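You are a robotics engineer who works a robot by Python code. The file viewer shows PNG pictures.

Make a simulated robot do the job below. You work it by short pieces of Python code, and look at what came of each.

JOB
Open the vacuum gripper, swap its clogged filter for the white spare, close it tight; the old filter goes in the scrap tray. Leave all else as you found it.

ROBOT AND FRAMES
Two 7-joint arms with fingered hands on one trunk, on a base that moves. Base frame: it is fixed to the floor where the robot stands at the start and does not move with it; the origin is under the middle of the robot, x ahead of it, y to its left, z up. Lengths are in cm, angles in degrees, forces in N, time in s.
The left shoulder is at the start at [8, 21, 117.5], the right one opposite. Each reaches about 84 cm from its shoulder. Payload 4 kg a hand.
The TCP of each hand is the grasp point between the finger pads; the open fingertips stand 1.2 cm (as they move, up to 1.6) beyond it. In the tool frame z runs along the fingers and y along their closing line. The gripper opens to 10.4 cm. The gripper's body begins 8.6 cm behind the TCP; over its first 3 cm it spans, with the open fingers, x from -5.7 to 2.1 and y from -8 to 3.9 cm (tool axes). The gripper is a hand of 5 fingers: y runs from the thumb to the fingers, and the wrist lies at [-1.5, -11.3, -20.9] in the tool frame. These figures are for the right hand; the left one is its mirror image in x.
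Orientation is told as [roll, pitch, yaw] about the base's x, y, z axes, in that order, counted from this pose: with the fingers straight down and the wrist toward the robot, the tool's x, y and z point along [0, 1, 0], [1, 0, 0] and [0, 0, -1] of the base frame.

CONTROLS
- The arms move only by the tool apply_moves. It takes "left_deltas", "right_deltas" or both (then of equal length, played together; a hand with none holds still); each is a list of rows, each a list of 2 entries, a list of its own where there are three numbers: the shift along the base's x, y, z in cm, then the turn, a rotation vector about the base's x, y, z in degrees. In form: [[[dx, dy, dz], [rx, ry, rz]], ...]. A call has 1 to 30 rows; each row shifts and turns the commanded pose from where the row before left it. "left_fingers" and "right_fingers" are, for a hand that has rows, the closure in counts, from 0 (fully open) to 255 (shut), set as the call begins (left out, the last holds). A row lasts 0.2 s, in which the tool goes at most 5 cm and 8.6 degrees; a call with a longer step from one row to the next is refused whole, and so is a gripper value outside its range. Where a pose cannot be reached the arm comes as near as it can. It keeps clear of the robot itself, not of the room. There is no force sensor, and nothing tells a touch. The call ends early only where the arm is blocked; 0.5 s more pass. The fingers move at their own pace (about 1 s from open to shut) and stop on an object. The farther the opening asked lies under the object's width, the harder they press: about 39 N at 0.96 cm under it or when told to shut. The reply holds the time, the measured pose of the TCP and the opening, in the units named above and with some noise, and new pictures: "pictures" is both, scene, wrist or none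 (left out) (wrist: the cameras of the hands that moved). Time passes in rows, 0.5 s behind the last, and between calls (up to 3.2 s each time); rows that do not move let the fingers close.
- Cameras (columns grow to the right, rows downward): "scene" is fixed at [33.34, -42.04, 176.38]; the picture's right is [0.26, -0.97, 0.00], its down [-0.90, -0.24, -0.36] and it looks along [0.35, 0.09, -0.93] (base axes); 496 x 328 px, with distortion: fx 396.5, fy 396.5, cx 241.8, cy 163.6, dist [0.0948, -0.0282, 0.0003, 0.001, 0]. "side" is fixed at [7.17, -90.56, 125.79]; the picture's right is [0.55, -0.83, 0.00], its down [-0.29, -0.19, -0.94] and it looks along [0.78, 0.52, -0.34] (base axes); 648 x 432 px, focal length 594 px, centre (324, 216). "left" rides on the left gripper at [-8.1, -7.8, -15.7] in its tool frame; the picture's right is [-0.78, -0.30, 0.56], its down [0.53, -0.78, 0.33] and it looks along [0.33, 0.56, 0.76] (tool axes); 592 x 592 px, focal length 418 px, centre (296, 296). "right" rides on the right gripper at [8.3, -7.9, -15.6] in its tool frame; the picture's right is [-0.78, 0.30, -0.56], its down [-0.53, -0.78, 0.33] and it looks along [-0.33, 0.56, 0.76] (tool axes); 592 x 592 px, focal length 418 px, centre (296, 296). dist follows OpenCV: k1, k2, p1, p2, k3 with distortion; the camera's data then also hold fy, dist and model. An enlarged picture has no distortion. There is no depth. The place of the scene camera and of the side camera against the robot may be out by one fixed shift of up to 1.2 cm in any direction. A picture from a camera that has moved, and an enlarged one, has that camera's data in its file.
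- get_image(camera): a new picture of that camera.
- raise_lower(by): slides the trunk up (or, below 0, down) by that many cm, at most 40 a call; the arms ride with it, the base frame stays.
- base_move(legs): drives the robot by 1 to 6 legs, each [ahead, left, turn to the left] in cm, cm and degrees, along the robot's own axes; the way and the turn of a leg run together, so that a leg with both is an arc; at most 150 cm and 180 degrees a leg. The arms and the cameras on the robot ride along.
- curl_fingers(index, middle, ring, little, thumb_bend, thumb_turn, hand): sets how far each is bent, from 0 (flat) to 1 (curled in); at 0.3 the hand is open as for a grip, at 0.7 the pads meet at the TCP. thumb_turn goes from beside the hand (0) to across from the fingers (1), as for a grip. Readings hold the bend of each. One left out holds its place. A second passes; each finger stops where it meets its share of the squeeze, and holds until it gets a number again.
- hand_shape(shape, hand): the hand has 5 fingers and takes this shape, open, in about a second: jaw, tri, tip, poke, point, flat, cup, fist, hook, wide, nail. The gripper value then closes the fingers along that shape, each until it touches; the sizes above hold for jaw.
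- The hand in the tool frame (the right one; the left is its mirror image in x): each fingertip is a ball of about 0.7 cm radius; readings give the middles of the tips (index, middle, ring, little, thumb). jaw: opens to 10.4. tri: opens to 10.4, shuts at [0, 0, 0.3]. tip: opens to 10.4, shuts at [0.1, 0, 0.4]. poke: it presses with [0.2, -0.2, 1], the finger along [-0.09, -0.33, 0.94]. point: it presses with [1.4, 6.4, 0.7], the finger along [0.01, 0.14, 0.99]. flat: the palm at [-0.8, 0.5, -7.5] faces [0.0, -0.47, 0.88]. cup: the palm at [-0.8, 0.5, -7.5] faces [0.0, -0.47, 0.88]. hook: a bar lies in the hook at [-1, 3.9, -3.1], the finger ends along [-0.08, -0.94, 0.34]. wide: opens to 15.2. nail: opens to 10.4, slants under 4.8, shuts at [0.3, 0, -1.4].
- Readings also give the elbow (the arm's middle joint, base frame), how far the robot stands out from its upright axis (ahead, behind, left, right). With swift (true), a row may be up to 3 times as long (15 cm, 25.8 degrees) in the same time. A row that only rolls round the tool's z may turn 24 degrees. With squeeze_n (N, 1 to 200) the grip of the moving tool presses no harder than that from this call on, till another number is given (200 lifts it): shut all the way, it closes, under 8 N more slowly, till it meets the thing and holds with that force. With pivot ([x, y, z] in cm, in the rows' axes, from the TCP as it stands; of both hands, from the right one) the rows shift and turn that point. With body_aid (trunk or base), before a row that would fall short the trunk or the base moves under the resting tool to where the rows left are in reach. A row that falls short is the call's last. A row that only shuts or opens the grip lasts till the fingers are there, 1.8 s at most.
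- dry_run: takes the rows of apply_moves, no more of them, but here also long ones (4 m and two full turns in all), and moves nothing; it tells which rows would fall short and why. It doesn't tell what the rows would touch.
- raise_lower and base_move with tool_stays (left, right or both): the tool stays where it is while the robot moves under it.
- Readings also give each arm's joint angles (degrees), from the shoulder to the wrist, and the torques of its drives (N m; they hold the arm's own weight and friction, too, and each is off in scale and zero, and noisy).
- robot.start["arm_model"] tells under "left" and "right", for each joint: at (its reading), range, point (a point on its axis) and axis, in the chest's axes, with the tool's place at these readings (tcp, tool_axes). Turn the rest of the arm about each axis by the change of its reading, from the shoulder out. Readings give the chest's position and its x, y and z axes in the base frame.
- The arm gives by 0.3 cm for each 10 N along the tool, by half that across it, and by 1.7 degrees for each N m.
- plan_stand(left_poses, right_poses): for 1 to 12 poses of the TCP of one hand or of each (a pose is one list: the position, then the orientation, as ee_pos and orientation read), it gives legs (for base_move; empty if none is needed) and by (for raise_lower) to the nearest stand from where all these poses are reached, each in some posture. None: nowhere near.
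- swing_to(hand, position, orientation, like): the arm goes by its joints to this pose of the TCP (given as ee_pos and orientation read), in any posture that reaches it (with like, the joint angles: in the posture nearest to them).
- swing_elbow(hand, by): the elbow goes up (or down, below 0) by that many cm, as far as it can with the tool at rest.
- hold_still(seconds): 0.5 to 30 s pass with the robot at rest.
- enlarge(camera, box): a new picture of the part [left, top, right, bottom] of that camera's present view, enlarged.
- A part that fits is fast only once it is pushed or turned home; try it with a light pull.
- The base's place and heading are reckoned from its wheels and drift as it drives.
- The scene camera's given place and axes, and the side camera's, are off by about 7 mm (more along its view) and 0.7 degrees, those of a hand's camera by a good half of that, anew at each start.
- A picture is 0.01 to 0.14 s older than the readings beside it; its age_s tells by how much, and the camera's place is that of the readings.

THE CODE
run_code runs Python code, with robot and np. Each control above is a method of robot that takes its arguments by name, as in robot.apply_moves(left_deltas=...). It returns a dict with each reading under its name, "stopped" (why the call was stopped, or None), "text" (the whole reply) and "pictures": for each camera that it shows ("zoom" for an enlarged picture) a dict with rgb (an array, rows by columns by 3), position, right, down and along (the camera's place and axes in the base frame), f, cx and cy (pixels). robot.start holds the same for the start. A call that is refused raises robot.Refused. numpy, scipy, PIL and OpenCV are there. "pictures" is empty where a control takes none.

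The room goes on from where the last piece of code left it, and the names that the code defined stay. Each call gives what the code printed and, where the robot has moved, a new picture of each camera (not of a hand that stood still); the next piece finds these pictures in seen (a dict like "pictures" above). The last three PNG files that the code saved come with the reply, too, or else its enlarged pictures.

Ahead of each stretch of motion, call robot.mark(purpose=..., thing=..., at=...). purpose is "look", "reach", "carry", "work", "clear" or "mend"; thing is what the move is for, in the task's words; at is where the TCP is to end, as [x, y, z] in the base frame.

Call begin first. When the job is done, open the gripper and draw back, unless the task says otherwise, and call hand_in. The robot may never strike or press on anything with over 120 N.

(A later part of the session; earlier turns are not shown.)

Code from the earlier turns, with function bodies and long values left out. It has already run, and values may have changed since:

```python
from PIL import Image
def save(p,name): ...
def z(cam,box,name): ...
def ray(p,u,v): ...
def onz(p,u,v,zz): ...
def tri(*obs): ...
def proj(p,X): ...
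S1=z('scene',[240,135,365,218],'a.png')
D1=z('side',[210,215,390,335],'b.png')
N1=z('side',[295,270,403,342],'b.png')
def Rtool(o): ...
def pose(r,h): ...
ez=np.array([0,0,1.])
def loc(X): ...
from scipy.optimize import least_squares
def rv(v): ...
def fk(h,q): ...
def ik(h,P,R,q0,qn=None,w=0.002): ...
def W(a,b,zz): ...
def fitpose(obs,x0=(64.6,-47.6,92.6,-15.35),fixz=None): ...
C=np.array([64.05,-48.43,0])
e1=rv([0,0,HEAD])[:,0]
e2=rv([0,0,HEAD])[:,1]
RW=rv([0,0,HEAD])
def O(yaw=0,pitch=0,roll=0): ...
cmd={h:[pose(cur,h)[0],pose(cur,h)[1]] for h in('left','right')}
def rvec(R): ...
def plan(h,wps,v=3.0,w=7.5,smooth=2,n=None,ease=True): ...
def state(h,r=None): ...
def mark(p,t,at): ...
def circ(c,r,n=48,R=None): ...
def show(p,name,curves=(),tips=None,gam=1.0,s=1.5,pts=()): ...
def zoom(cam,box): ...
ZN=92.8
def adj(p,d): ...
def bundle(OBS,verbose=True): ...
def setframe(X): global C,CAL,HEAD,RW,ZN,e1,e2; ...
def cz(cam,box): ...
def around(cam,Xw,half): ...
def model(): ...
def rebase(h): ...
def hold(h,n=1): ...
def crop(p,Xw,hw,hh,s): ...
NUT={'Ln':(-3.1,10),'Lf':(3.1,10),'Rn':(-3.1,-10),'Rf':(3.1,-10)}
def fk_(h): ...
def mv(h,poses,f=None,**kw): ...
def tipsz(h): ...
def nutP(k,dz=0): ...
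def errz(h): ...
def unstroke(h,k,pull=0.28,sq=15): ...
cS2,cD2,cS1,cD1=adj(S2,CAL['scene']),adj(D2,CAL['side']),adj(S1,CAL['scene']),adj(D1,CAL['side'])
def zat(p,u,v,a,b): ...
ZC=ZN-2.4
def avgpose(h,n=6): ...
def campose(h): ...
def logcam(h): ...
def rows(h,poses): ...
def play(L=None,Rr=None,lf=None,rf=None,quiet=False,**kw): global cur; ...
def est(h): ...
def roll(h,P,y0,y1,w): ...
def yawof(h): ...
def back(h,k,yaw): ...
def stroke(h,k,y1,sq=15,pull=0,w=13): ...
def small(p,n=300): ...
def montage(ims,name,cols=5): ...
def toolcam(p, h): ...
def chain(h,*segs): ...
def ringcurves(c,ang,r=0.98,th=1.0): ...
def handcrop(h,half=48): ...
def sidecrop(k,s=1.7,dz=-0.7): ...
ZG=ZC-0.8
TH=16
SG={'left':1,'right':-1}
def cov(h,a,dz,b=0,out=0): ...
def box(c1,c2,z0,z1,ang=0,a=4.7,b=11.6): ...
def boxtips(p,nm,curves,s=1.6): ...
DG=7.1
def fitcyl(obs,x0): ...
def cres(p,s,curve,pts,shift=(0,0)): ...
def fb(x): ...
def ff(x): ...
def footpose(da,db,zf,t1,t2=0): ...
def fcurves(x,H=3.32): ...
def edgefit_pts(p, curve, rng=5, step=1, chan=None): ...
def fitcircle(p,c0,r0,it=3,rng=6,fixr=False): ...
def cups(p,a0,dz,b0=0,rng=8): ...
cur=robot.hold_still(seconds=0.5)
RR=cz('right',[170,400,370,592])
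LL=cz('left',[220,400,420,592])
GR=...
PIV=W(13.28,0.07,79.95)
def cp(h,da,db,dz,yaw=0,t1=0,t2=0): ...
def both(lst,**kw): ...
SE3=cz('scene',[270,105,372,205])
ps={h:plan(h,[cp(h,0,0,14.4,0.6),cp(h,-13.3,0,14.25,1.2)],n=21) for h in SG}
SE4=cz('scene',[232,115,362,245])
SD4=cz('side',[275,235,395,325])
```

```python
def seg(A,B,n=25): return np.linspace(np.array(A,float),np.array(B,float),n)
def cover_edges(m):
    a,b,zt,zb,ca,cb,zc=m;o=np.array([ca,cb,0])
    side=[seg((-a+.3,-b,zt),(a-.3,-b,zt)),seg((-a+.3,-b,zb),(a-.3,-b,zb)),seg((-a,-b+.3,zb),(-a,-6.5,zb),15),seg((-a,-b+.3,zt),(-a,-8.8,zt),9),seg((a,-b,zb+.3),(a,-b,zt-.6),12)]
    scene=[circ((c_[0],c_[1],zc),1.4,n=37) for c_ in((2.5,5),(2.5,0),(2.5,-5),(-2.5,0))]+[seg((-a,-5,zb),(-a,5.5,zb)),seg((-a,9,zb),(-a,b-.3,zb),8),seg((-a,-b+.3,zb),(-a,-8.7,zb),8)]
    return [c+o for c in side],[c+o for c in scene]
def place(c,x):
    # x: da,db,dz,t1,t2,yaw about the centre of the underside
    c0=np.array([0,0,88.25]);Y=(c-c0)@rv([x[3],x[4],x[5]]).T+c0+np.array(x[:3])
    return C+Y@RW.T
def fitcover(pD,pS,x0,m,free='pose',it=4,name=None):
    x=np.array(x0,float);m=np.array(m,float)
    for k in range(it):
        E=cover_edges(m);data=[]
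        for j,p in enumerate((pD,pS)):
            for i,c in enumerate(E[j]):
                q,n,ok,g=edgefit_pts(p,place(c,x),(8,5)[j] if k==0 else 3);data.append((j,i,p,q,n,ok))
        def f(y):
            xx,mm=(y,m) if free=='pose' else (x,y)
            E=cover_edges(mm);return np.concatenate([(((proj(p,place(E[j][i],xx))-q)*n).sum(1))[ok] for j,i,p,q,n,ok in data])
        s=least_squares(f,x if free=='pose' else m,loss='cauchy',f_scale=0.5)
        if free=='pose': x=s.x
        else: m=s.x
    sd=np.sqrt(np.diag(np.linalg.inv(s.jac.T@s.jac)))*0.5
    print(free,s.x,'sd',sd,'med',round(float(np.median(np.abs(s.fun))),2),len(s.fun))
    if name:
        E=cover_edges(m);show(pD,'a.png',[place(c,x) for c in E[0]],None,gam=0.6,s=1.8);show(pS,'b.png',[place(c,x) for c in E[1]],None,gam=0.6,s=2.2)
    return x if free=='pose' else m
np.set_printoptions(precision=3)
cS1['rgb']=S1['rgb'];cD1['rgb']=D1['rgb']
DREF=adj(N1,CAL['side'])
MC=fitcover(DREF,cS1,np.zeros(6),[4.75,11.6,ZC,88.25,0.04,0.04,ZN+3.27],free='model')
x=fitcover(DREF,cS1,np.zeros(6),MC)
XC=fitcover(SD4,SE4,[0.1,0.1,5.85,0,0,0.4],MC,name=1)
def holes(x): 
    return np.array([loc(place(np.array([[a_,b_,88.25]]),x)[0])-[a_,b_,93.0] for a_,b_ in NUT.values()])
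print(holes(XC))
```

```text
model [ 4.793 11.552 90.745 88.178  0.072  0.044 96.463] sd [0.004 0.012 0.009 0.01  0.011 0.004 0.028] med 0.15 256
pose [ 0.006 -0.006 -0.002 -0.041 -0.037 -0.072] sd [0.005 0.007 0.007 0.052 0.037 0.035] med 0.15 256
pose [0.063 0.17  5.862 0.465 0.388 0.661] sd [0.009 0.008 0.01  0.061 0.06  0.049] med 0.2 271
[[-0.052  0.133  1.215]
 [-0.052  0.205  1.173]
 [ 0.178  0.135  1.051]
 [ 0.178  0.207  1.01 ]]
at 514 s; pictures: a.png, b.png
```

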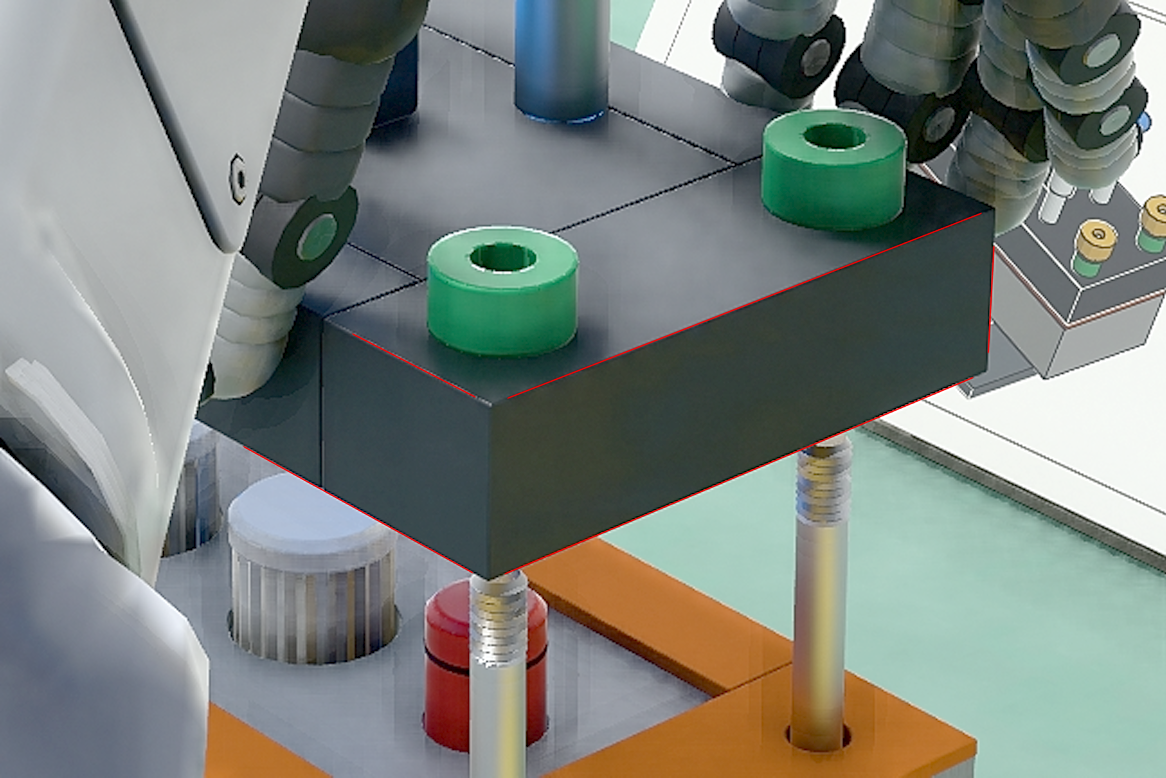

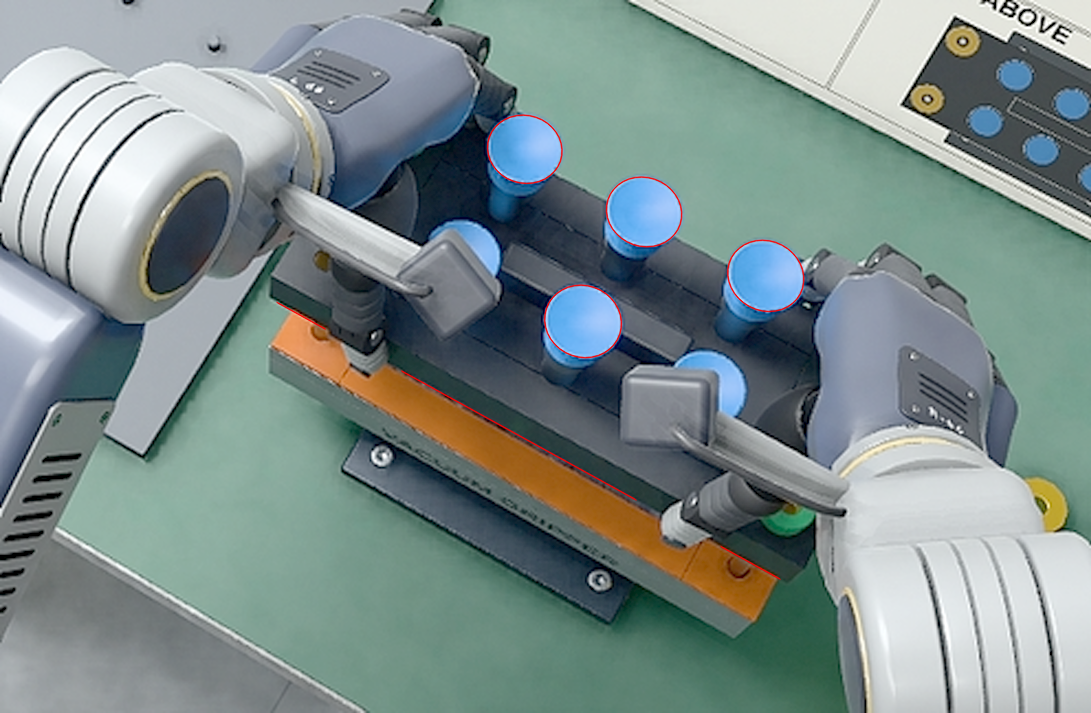

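```python
CS=np.array([-13.3,0,14.25,1.2,0,0])
def corr(x): return np.array([-x[0],-x[1],0,-x[5],-x[3],-x[4]])
CS1=CS+corr(XC)+[0,0,-0.8,0,0,0]
both([tuple(CS+(CS1-CS)*s_) for s_ in(0.4,0.8,1.0)]);CS=CS1
def meas(x0,name=None):
    pS=cz('scene',[232,115,362,245]);v0=int(245+(5.1-x0[2])*7.3);pD=cz('side',[275,v0-5,395,v0+85])
    x=fitcover(pD,pS,x0,MC,name=name);print(holes(x));return x
XC=meas([0,0,5.06,0,0,0],1)
```

```text
left t=515.5 loc=[ 0.385  7.104 95.13 ] rpy=[-16.5    -0.6     0.611] err=[ 0.109  0.156 -0.11 ] rerr=[-0.026 -0.21   0.069] w=9.16 q=[-59.8, 23.3, 52.0, 103.9, -7.4, -78.4, 7.8]
right t=515.5 loc=[-0.025 -7.251 95.43 ] rpy=[15.6   -0.3    1.411] err=[-0.022  0.004  0.08 ] rerr=[0.073 0.087 0.365] w=9.15 q=[50.3, 32.7, -74.1, 107.8, 23.9, -74.7, 39.8]
pose [ 0.02  -0.043  5.048 -0.217 -0.163 -0.137] sd [0.008 0.008 0.011 0.068 0.057 0.051] med 0.16 269
[[ 0.044 -0.036  0.251]
 [ 0.044 -0.051  0.269]
 [-0.004 -0.036  0.327]
 [-0.004 -0.051  0.345]]
at 515 s; pictures: scene, right, left, side, a.png, b.png
```

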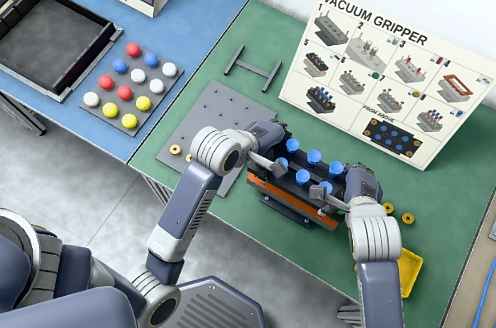

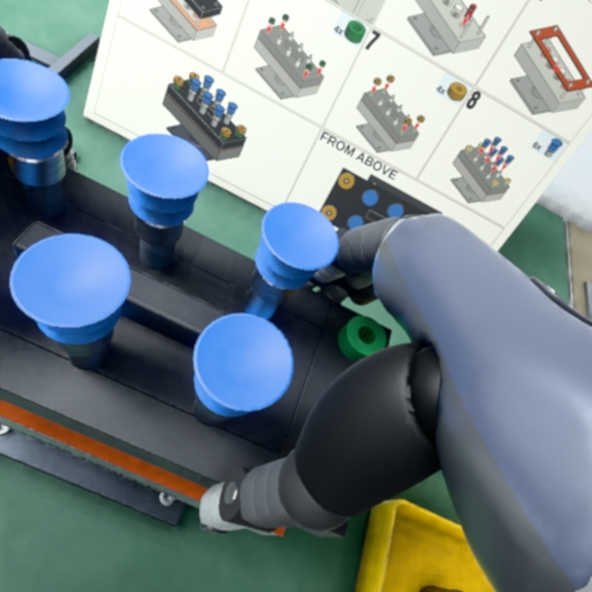

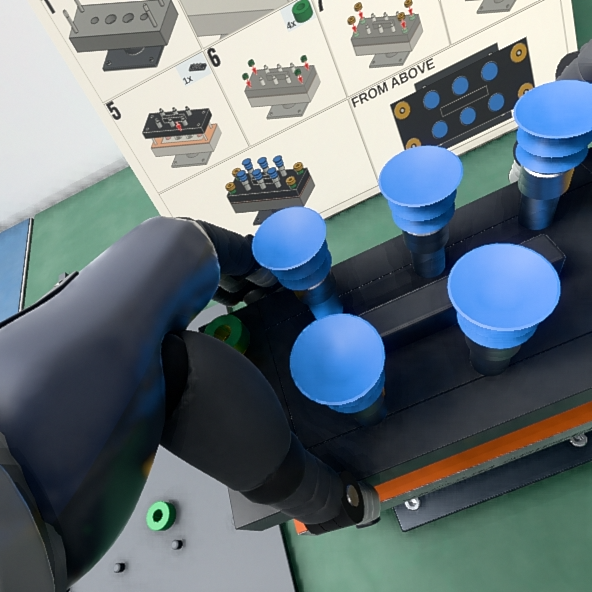

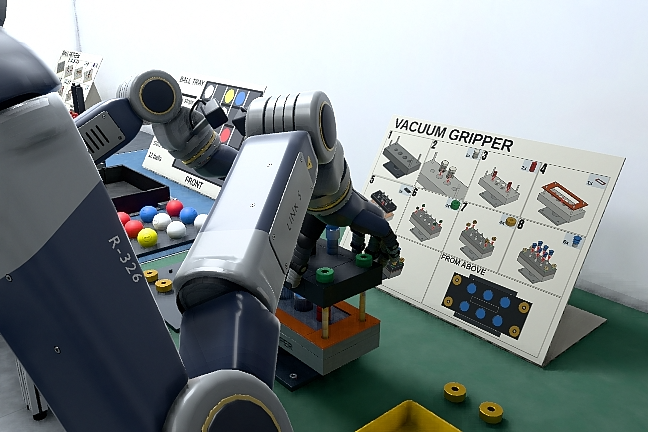

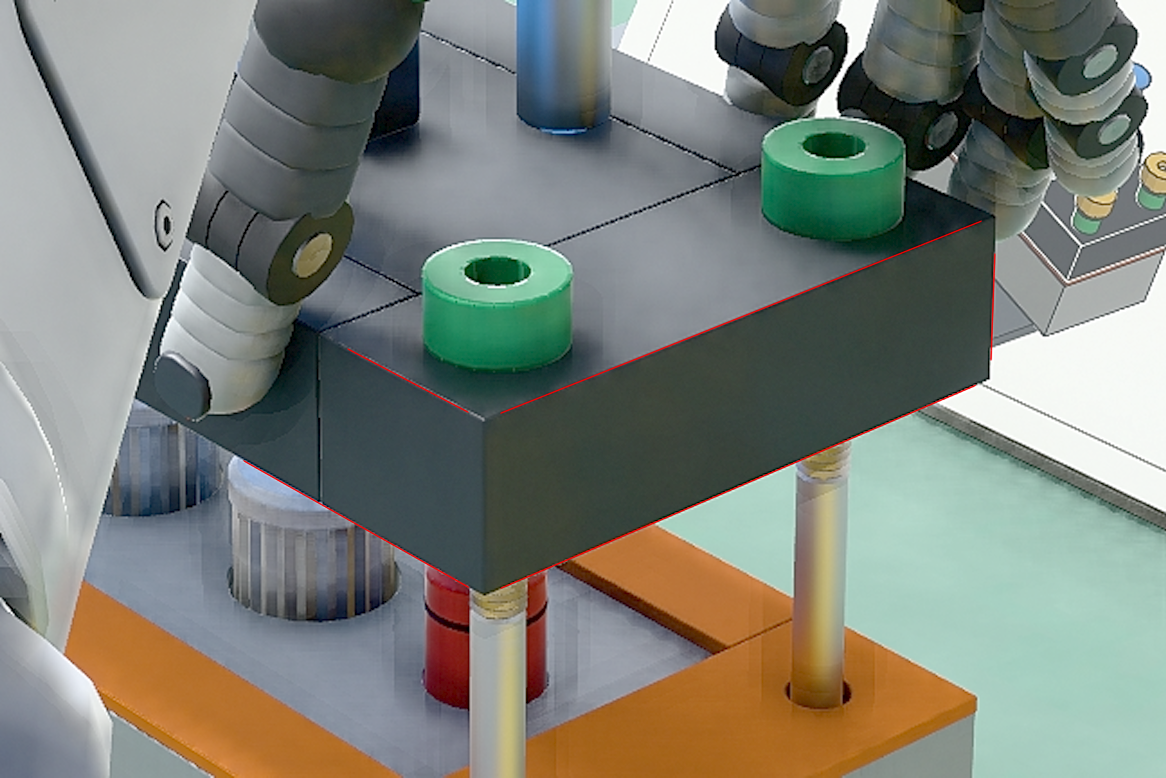

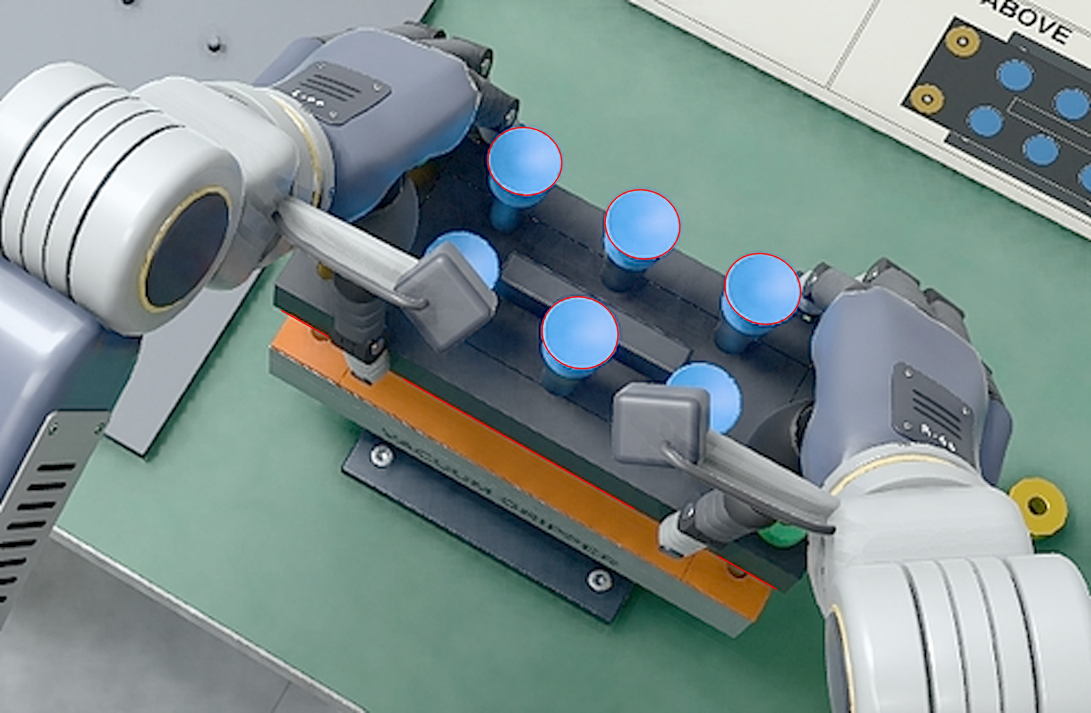

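```python
CS1=CS+0.6*corr(XC)+[0,0,-1.0,0,0,0]
both([tuple(CS+0.6*corr(XC)+[0,0,-z_,0,0,0]) for z_ in(0.15,0.35,0.55,0.78,1.0)]);CS=CS1
XC=meas([0,0,4.1,0,0,0],1)
```

```text
left t=516.9 loc=[ 0.268  7.113 94.13 ] rpy=[-16.5    -0.5     0.511] err=[ 0.007  0.148 -0.12 ] rerr=[-0.156 -0.208 -0.111] w=9.08 q=[-60.2, 21.9, 52.3, 103.0, -6.5, -76.7, 8.4]
right t=516.9 loc=[ 0.137 -7.237 94.36 ] rpy=[15.6    0.1    1.211] err=[ 0.146 -0.001  0.03 ] rerr=[-0.063  0.389  0.085] w=9.15 q=[51.2, 31.2, -75.0, 106.8, 22.9, -73.4, 39.0]
pose [-0.035 -0.031  4.025  0.217 -0.005 -0.176] sd [0.007 0.008 0.011 0.068 0.055 0.05 ] med 0.16 270
[[-0.004 -0.021 -0.688]
 [-0.004 -0.041 -0.687]
 [-0.066 -0.021 -0.763]
 [-0.066 -0.04  -0.763]]
at 517 s; pictures: scene, right, left, side, a.png, b.png
```

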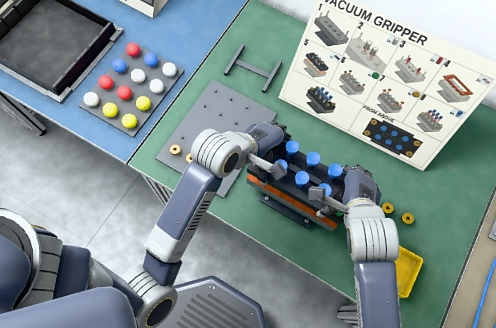

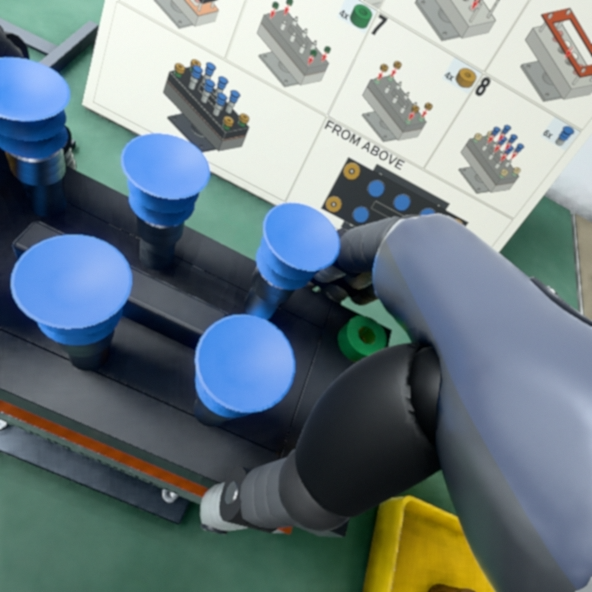

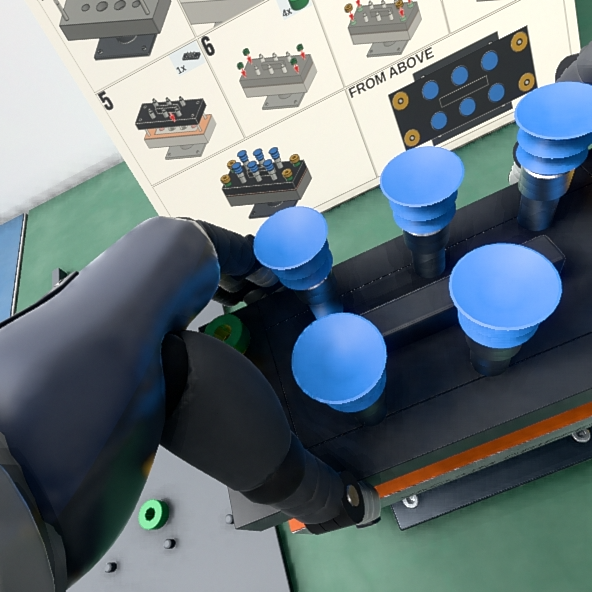

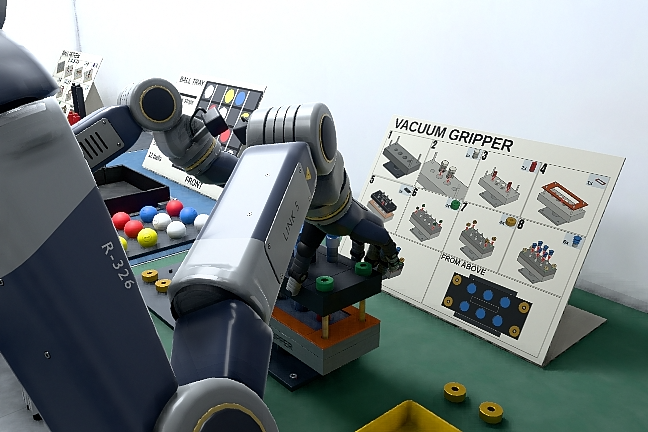

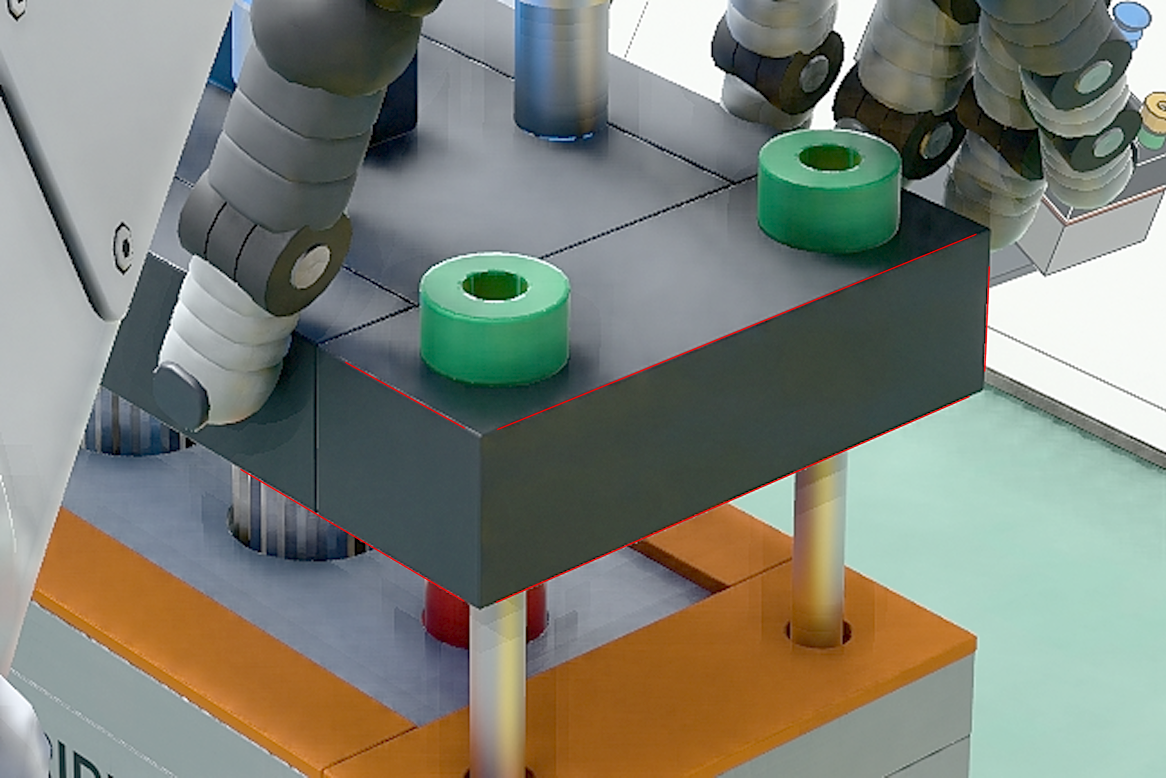

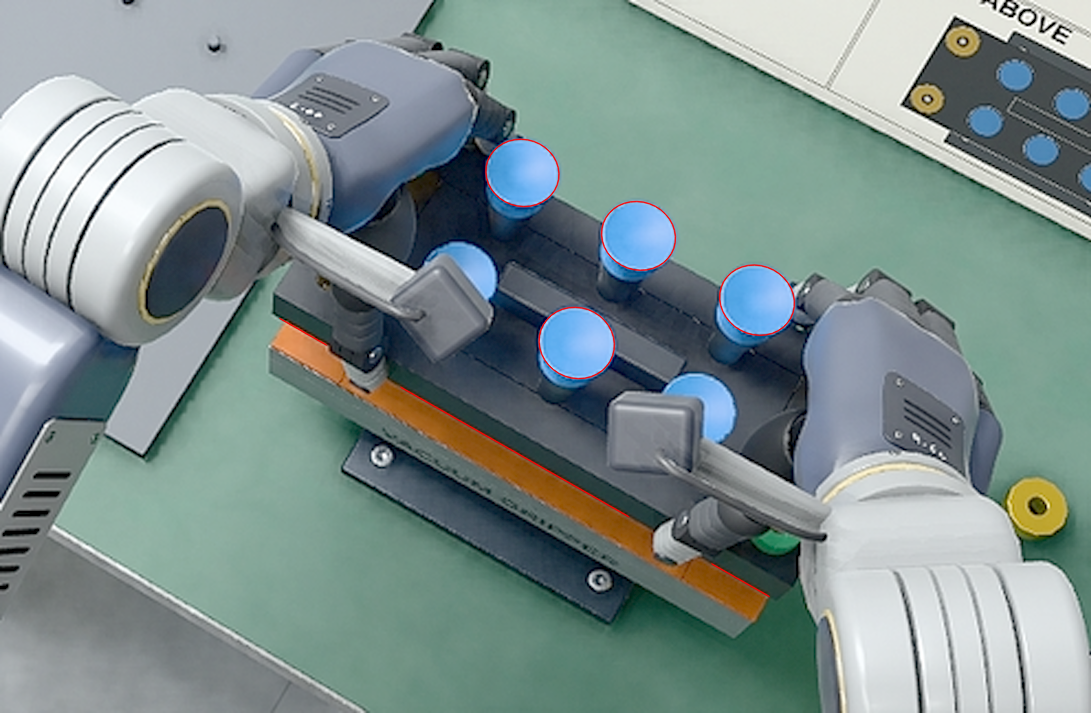

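```python
CS=CS+np.array([0.03,0.02,0,0.1,0,0])
both([tuple(CS+[0,0,-z_,0,0,0]) for z_ in(0.35,0.85,1.3,1.6,1.8,1.95,2.1,2.25,2.45,2.7)]);CS=CS+[0,0,-2.7,0,0,0]
XC=meas([0,0,1.35,0,0,0],1)
A_=cz('left',[180,285,280,385]);B_=cz('right',[315,290,415,390])
Image.fromarray(np.hstack([(255*(np.asarray(p['rgb'])/255.)**0.55).astype('uint8') for p in(A_,B_)])).save('c.png')
```

```text
left t=519.3 loc=[ 0.385  7.218 91.51 ] rpy=[-16.5    -0.5     0.611] err=[ 0.11   0.228 -0.04 ] rerr=[-0.152 -0.218 -0.111] w=9.08 q=[-61.3, 18.5, 52.8, 100.3, -4.7, -71.7, 9.9]
right t=519.3 loc=[ 0.123 -7.148 91.65 ] rpy=[15.7    0.1    1.211] err=[0.086 0.065 0.02 ] rerr=[ 0.039  0.381 -0.014] w=9.15 q=[53.9, 28.2, -78.3, 103.7, 20.8, -68.6, 37.2]
pose [ 0.054  0.045  1.301  0.731  0.046 -0.038] sd [0.007 0.009 0.011 0.075 0.056 0.05 ] med 0.15 269
[[ 0.061  0.046 -3.319]
 [ 0.061  0.042 -3.324]
 [ 0.047  0.048 -3.574]
 [ 0.047  0.043 -3.579]]
at 519 s; pictures: scene, right, left, side, a.png, b.png, c.png
```

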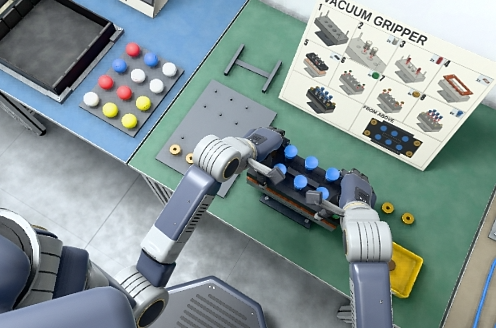

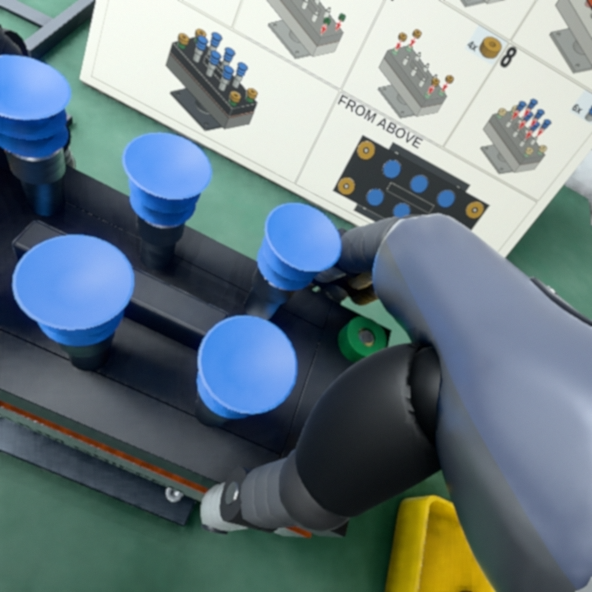

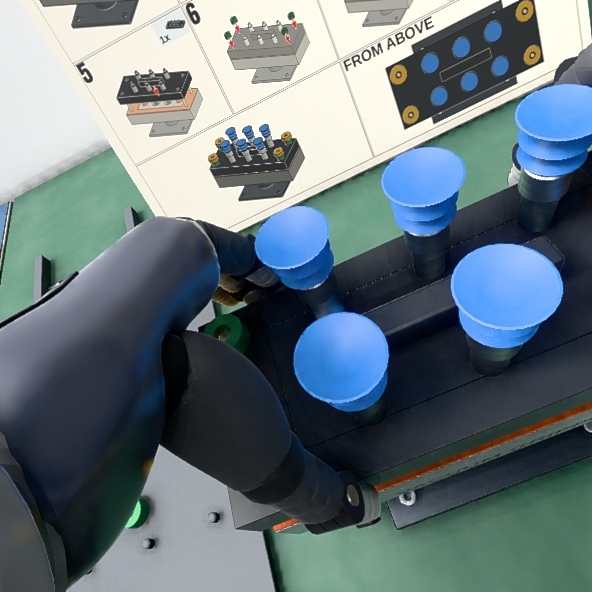

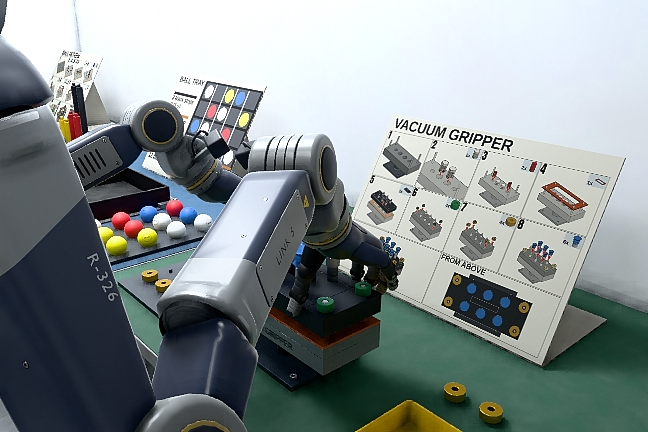

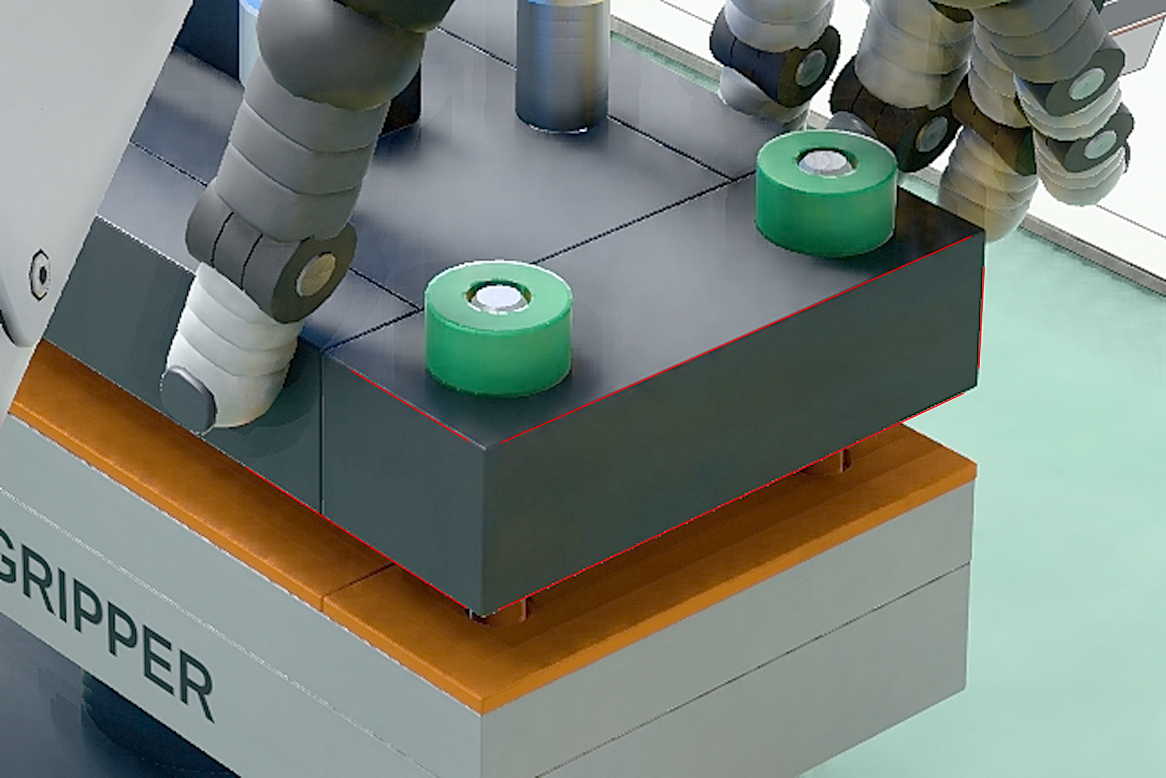

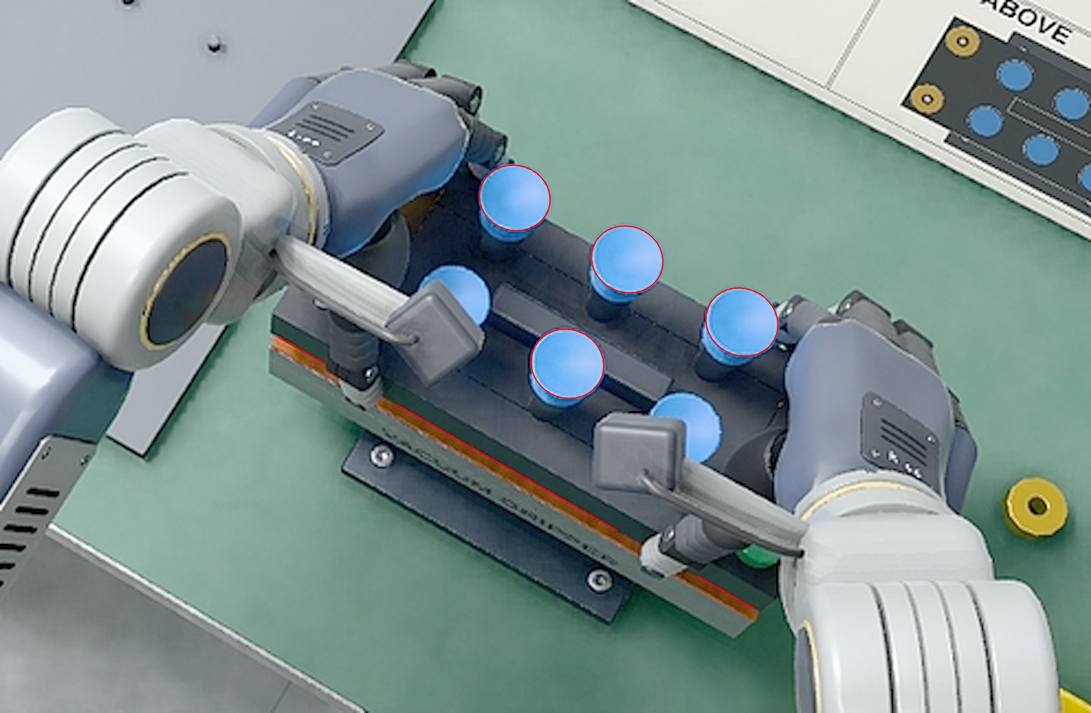

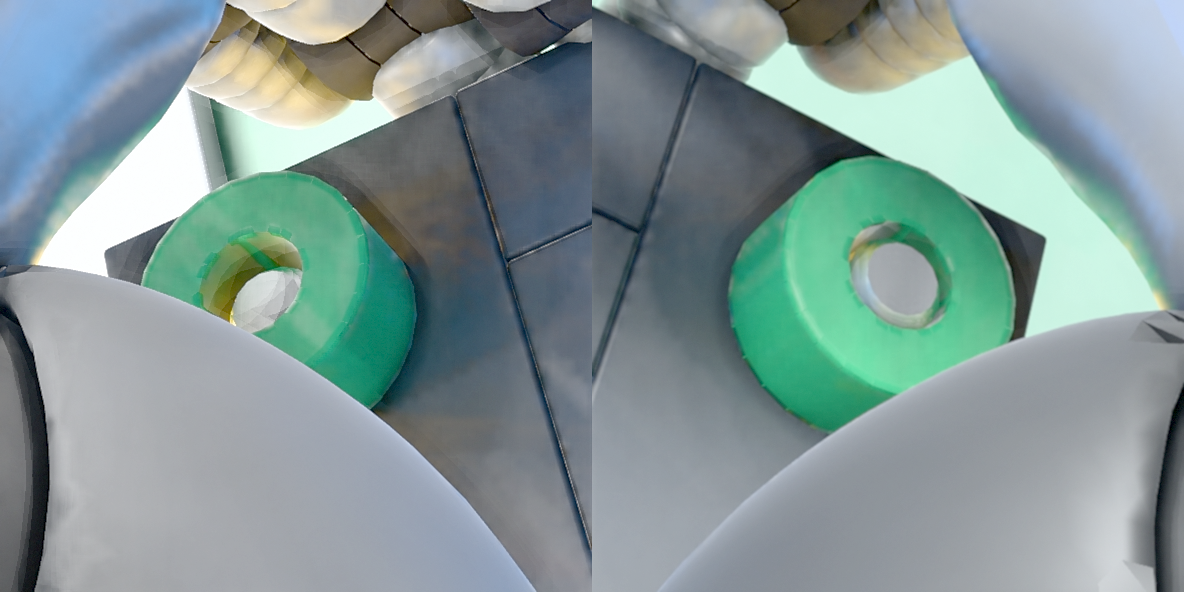

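```python
x=meas([0,0,1.3,0,0,0],1);print(x)
print(state('left'));print(state('right'));print(PIV,loc(PIV))
```

```text
pose [ 0.054  0.045  1.301  0.733  0.045 -0.037] sd [0.007 0.009 0.011 0.076 0.057 0.051] med 0.14 269
[[ 0.061  0.046 -3.319]
 [ 0.061  0.042 -3.324]
 [ 0.048  0.048 -3.574]
 [ 0.048  0.044 -3.579]]
[ 0.054  0.045  1.301  0.733  0.045 -0.037]
left t=519.3 loc=[ 0.385  7.218 91.51 ] rpy=[-16.5    -0.5     0.611] err=[ 0.11   0.228 -0.04 ] rerr=[-0.152 -0.218 -0.111] w=9.08 q=[-61.3, 18.5, 52.8, 100.3, -4.7, -71.7, 9.9]
right t=519.3 loc=[ 0.123 -7.148 91.65 ] rpy=[15.7    0.1    1.211] err=[0.086 0.065 0.02 ] rerr=[ 0.039  0.381 -0.014] w=9.15 q=[53.9, 28.2, -78.3, 103.7, 20.8, -68.6, 37.2]
[ 76.962 -51.818  79.95 ] [13.28  0.07 79.95]
at 519 s; pictures: a.png, b.png
```

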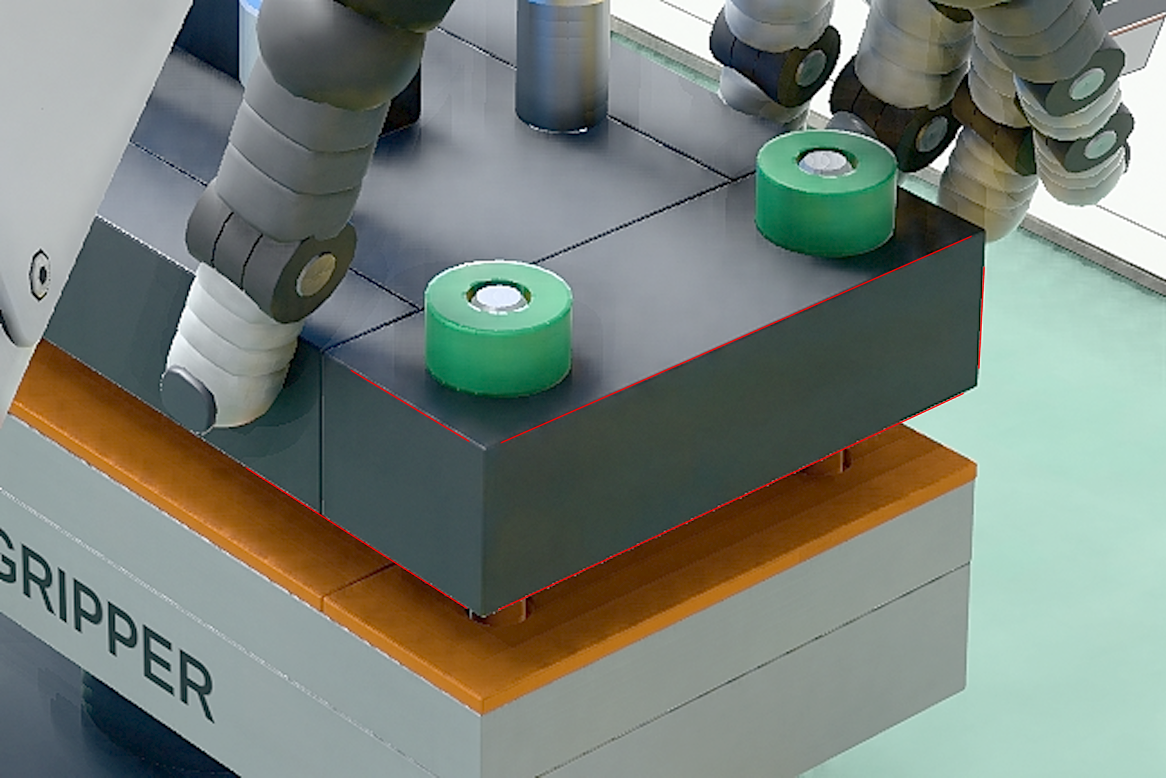

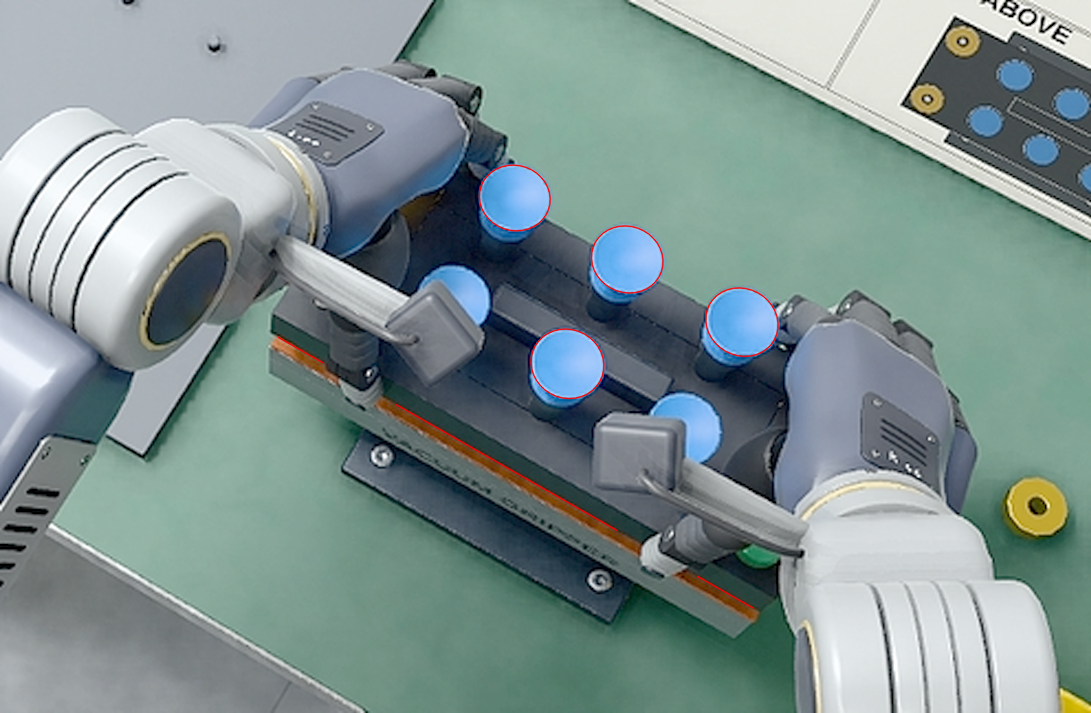

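```python
mark('carry','cover of the vacuum gripper',W(0.3,7,90.2))
lst=[tuple(CS+[0,0,-z,0,-0.73*f,0]) for z,f in ((0.3,0.4),(0.7,0.8),(1.05,1),(1.3,1),(1.4,1))]
both(lst);CS=np.array(lst[-1])
x=meas([0,0,0,0,0,0],1)
```

```text
left t=520.5 loc=[ 0.419  7.207 90.02 ] rpy=[-17.4    -0.4     0.711] err=[ 0.14   0.195 -0.04 ] rerr=[-0.331 -0.117 -0.016] w=9.08 q=[-61.6, 16.7, 53.2, 98.6, -2.7, -68.9, 10.6]
right t=520.5 loc=[ 0.015 -7.095 90.3  ] rpy=[15.4    0.     1.611] err=[-0.027  0.096 -0.02 ] rerr=[0.463 0.289 0.383] w=9.15 q=[55.0, 26.8, -79.5, 102.3, 19.7, -66.8, 36.0]
pose [ 0.016  0.013 -0.033 -0.185  0.063  0.007] sd [0.008 0.01  0.013 0.083 0.086 0.053] med 0.15 245
[[ 0.014  0.013 -4.812]
 [ 0.014  0.013 -4.819]
 [ 0.017  0.013 -4.748]
 [ 0.017  0.014 -4.755]]
at 521 s; pictures: scene, right, left, side, a.png, b.png
```

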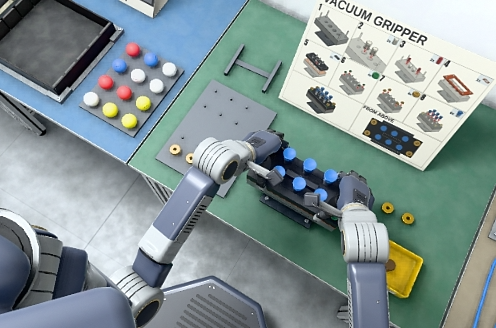

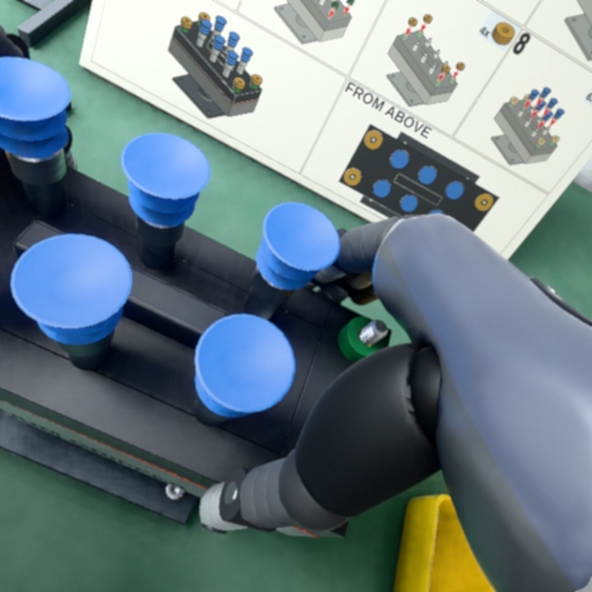

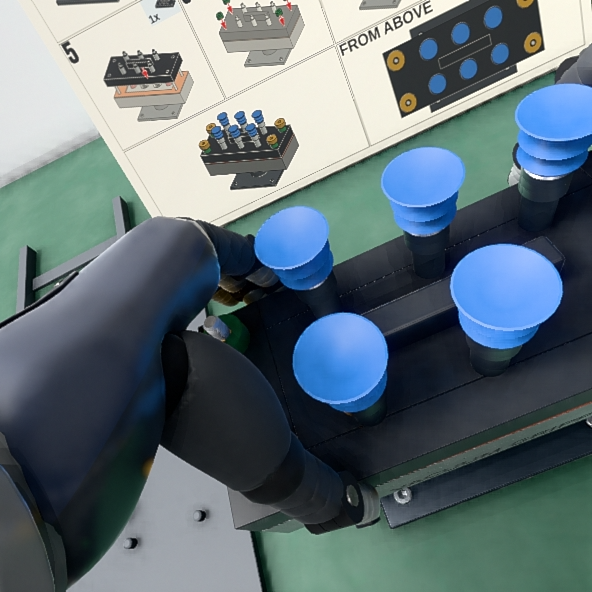

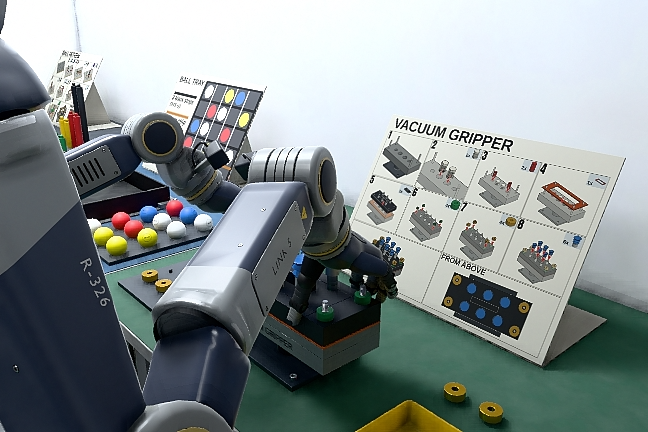

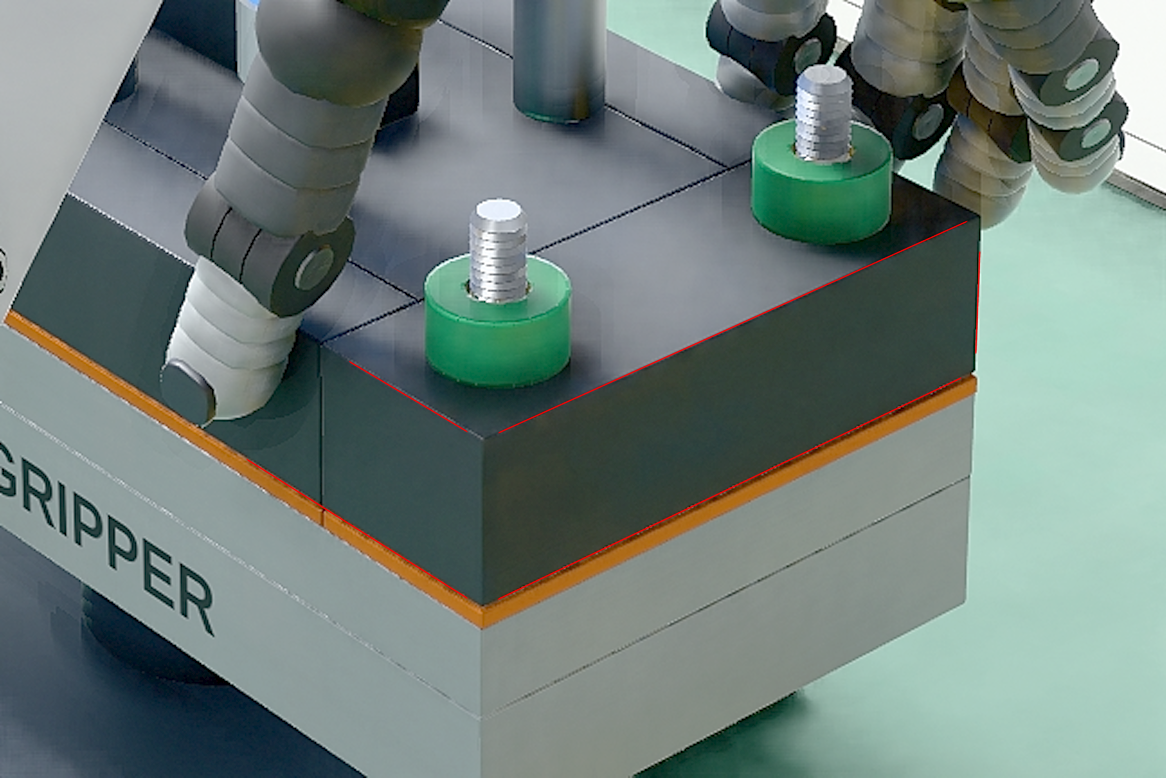

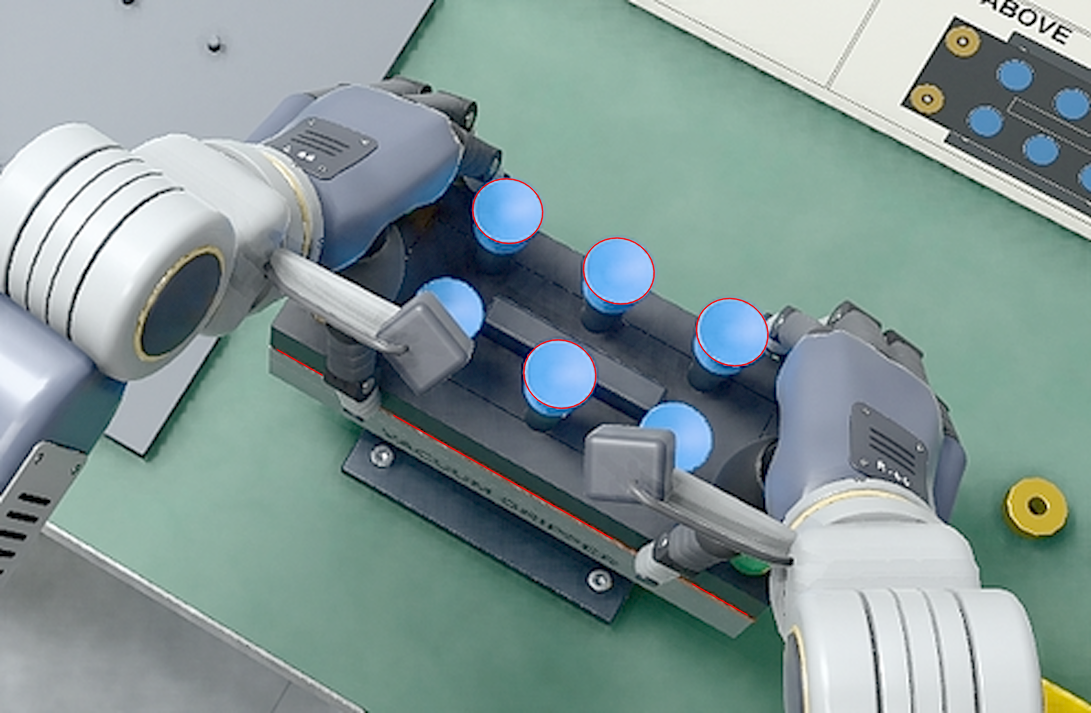

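```python
print(ZG,TH,SG,loc(cmd['left'][0]),loc(cmd['right'][0]))
mark('clear','cover of the vacuum gripper',cmd['left'][0])
for h in ('left','right'):
    cur=robot.curl_fingers(index=.27,middle=.27,thumb_bend=.27,hand=h)
for h in ('left','right'): print(state(h),cur[h+'_fingertips'])
print([k for k in cur.keys()])
```

```text
90.04453326374035 16 {'left': 1, 'right': -1} [ 0.279  7.012 90.06 ] [ 0.041 -7.191 90.32 ]
left t=523.0 loc=[ 0.295  7.204 89.98 ] rpy=[-17.3    -0.1     0.611] err=[ 0.016  0.192 -0.08 ] rerr=[-0.234  0.185 -0.115] w=10.79 q=[-61.5, 16.9, 53.2, 98.5, -2.8, -69.3, 10.6] [[-0.6, 6.22, 0.16], [1.28, 6.56, 0.26], [2.84, 6.46, -0.35], [4.34, 6.2, -2.29], [-0.07, -6.1, 0.13]]
right t=523.0 loc=[ 0.024 -7.092 90.29 ] rpy=[14.9   -0.2    1.011] err=[-0.017  0.099 -0.03 ] rerr=[-0.031  0.076 -0.218] w=10.82 q=[54.7, 26.6, -79.5, 102.4, 18.6, -67.0, 36.7] [[0.7, 6.1, 0.15], [-1.09, 6.48, 0.28], [-2.76, 6.47, -0.36], [-4.32, 6.15, -2.23], [0.11, -6.25, 0.14]]
['stopped', 'text', 't', 'left_ee_pos', 'left_orientation', 'left_grip_width', 'left_shape', 'left_bend', 'left_fingertips', 'left_joint angles', 'left_joint torques', 'left_elbow', 'right_ee_pos', 'right_orientation', 'right_grip_width', 'right_shape', 'right_bend', 'right_fingertips', 'right_joint angles', 'right_joint torques', 'right_elbow', 'trunk travel left (down, up)', 'robot x, y, heading', 'stands out', 'chest position', 'chest axes', 'pictures']
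at 523 s; pictures: scene, right, left, side
```

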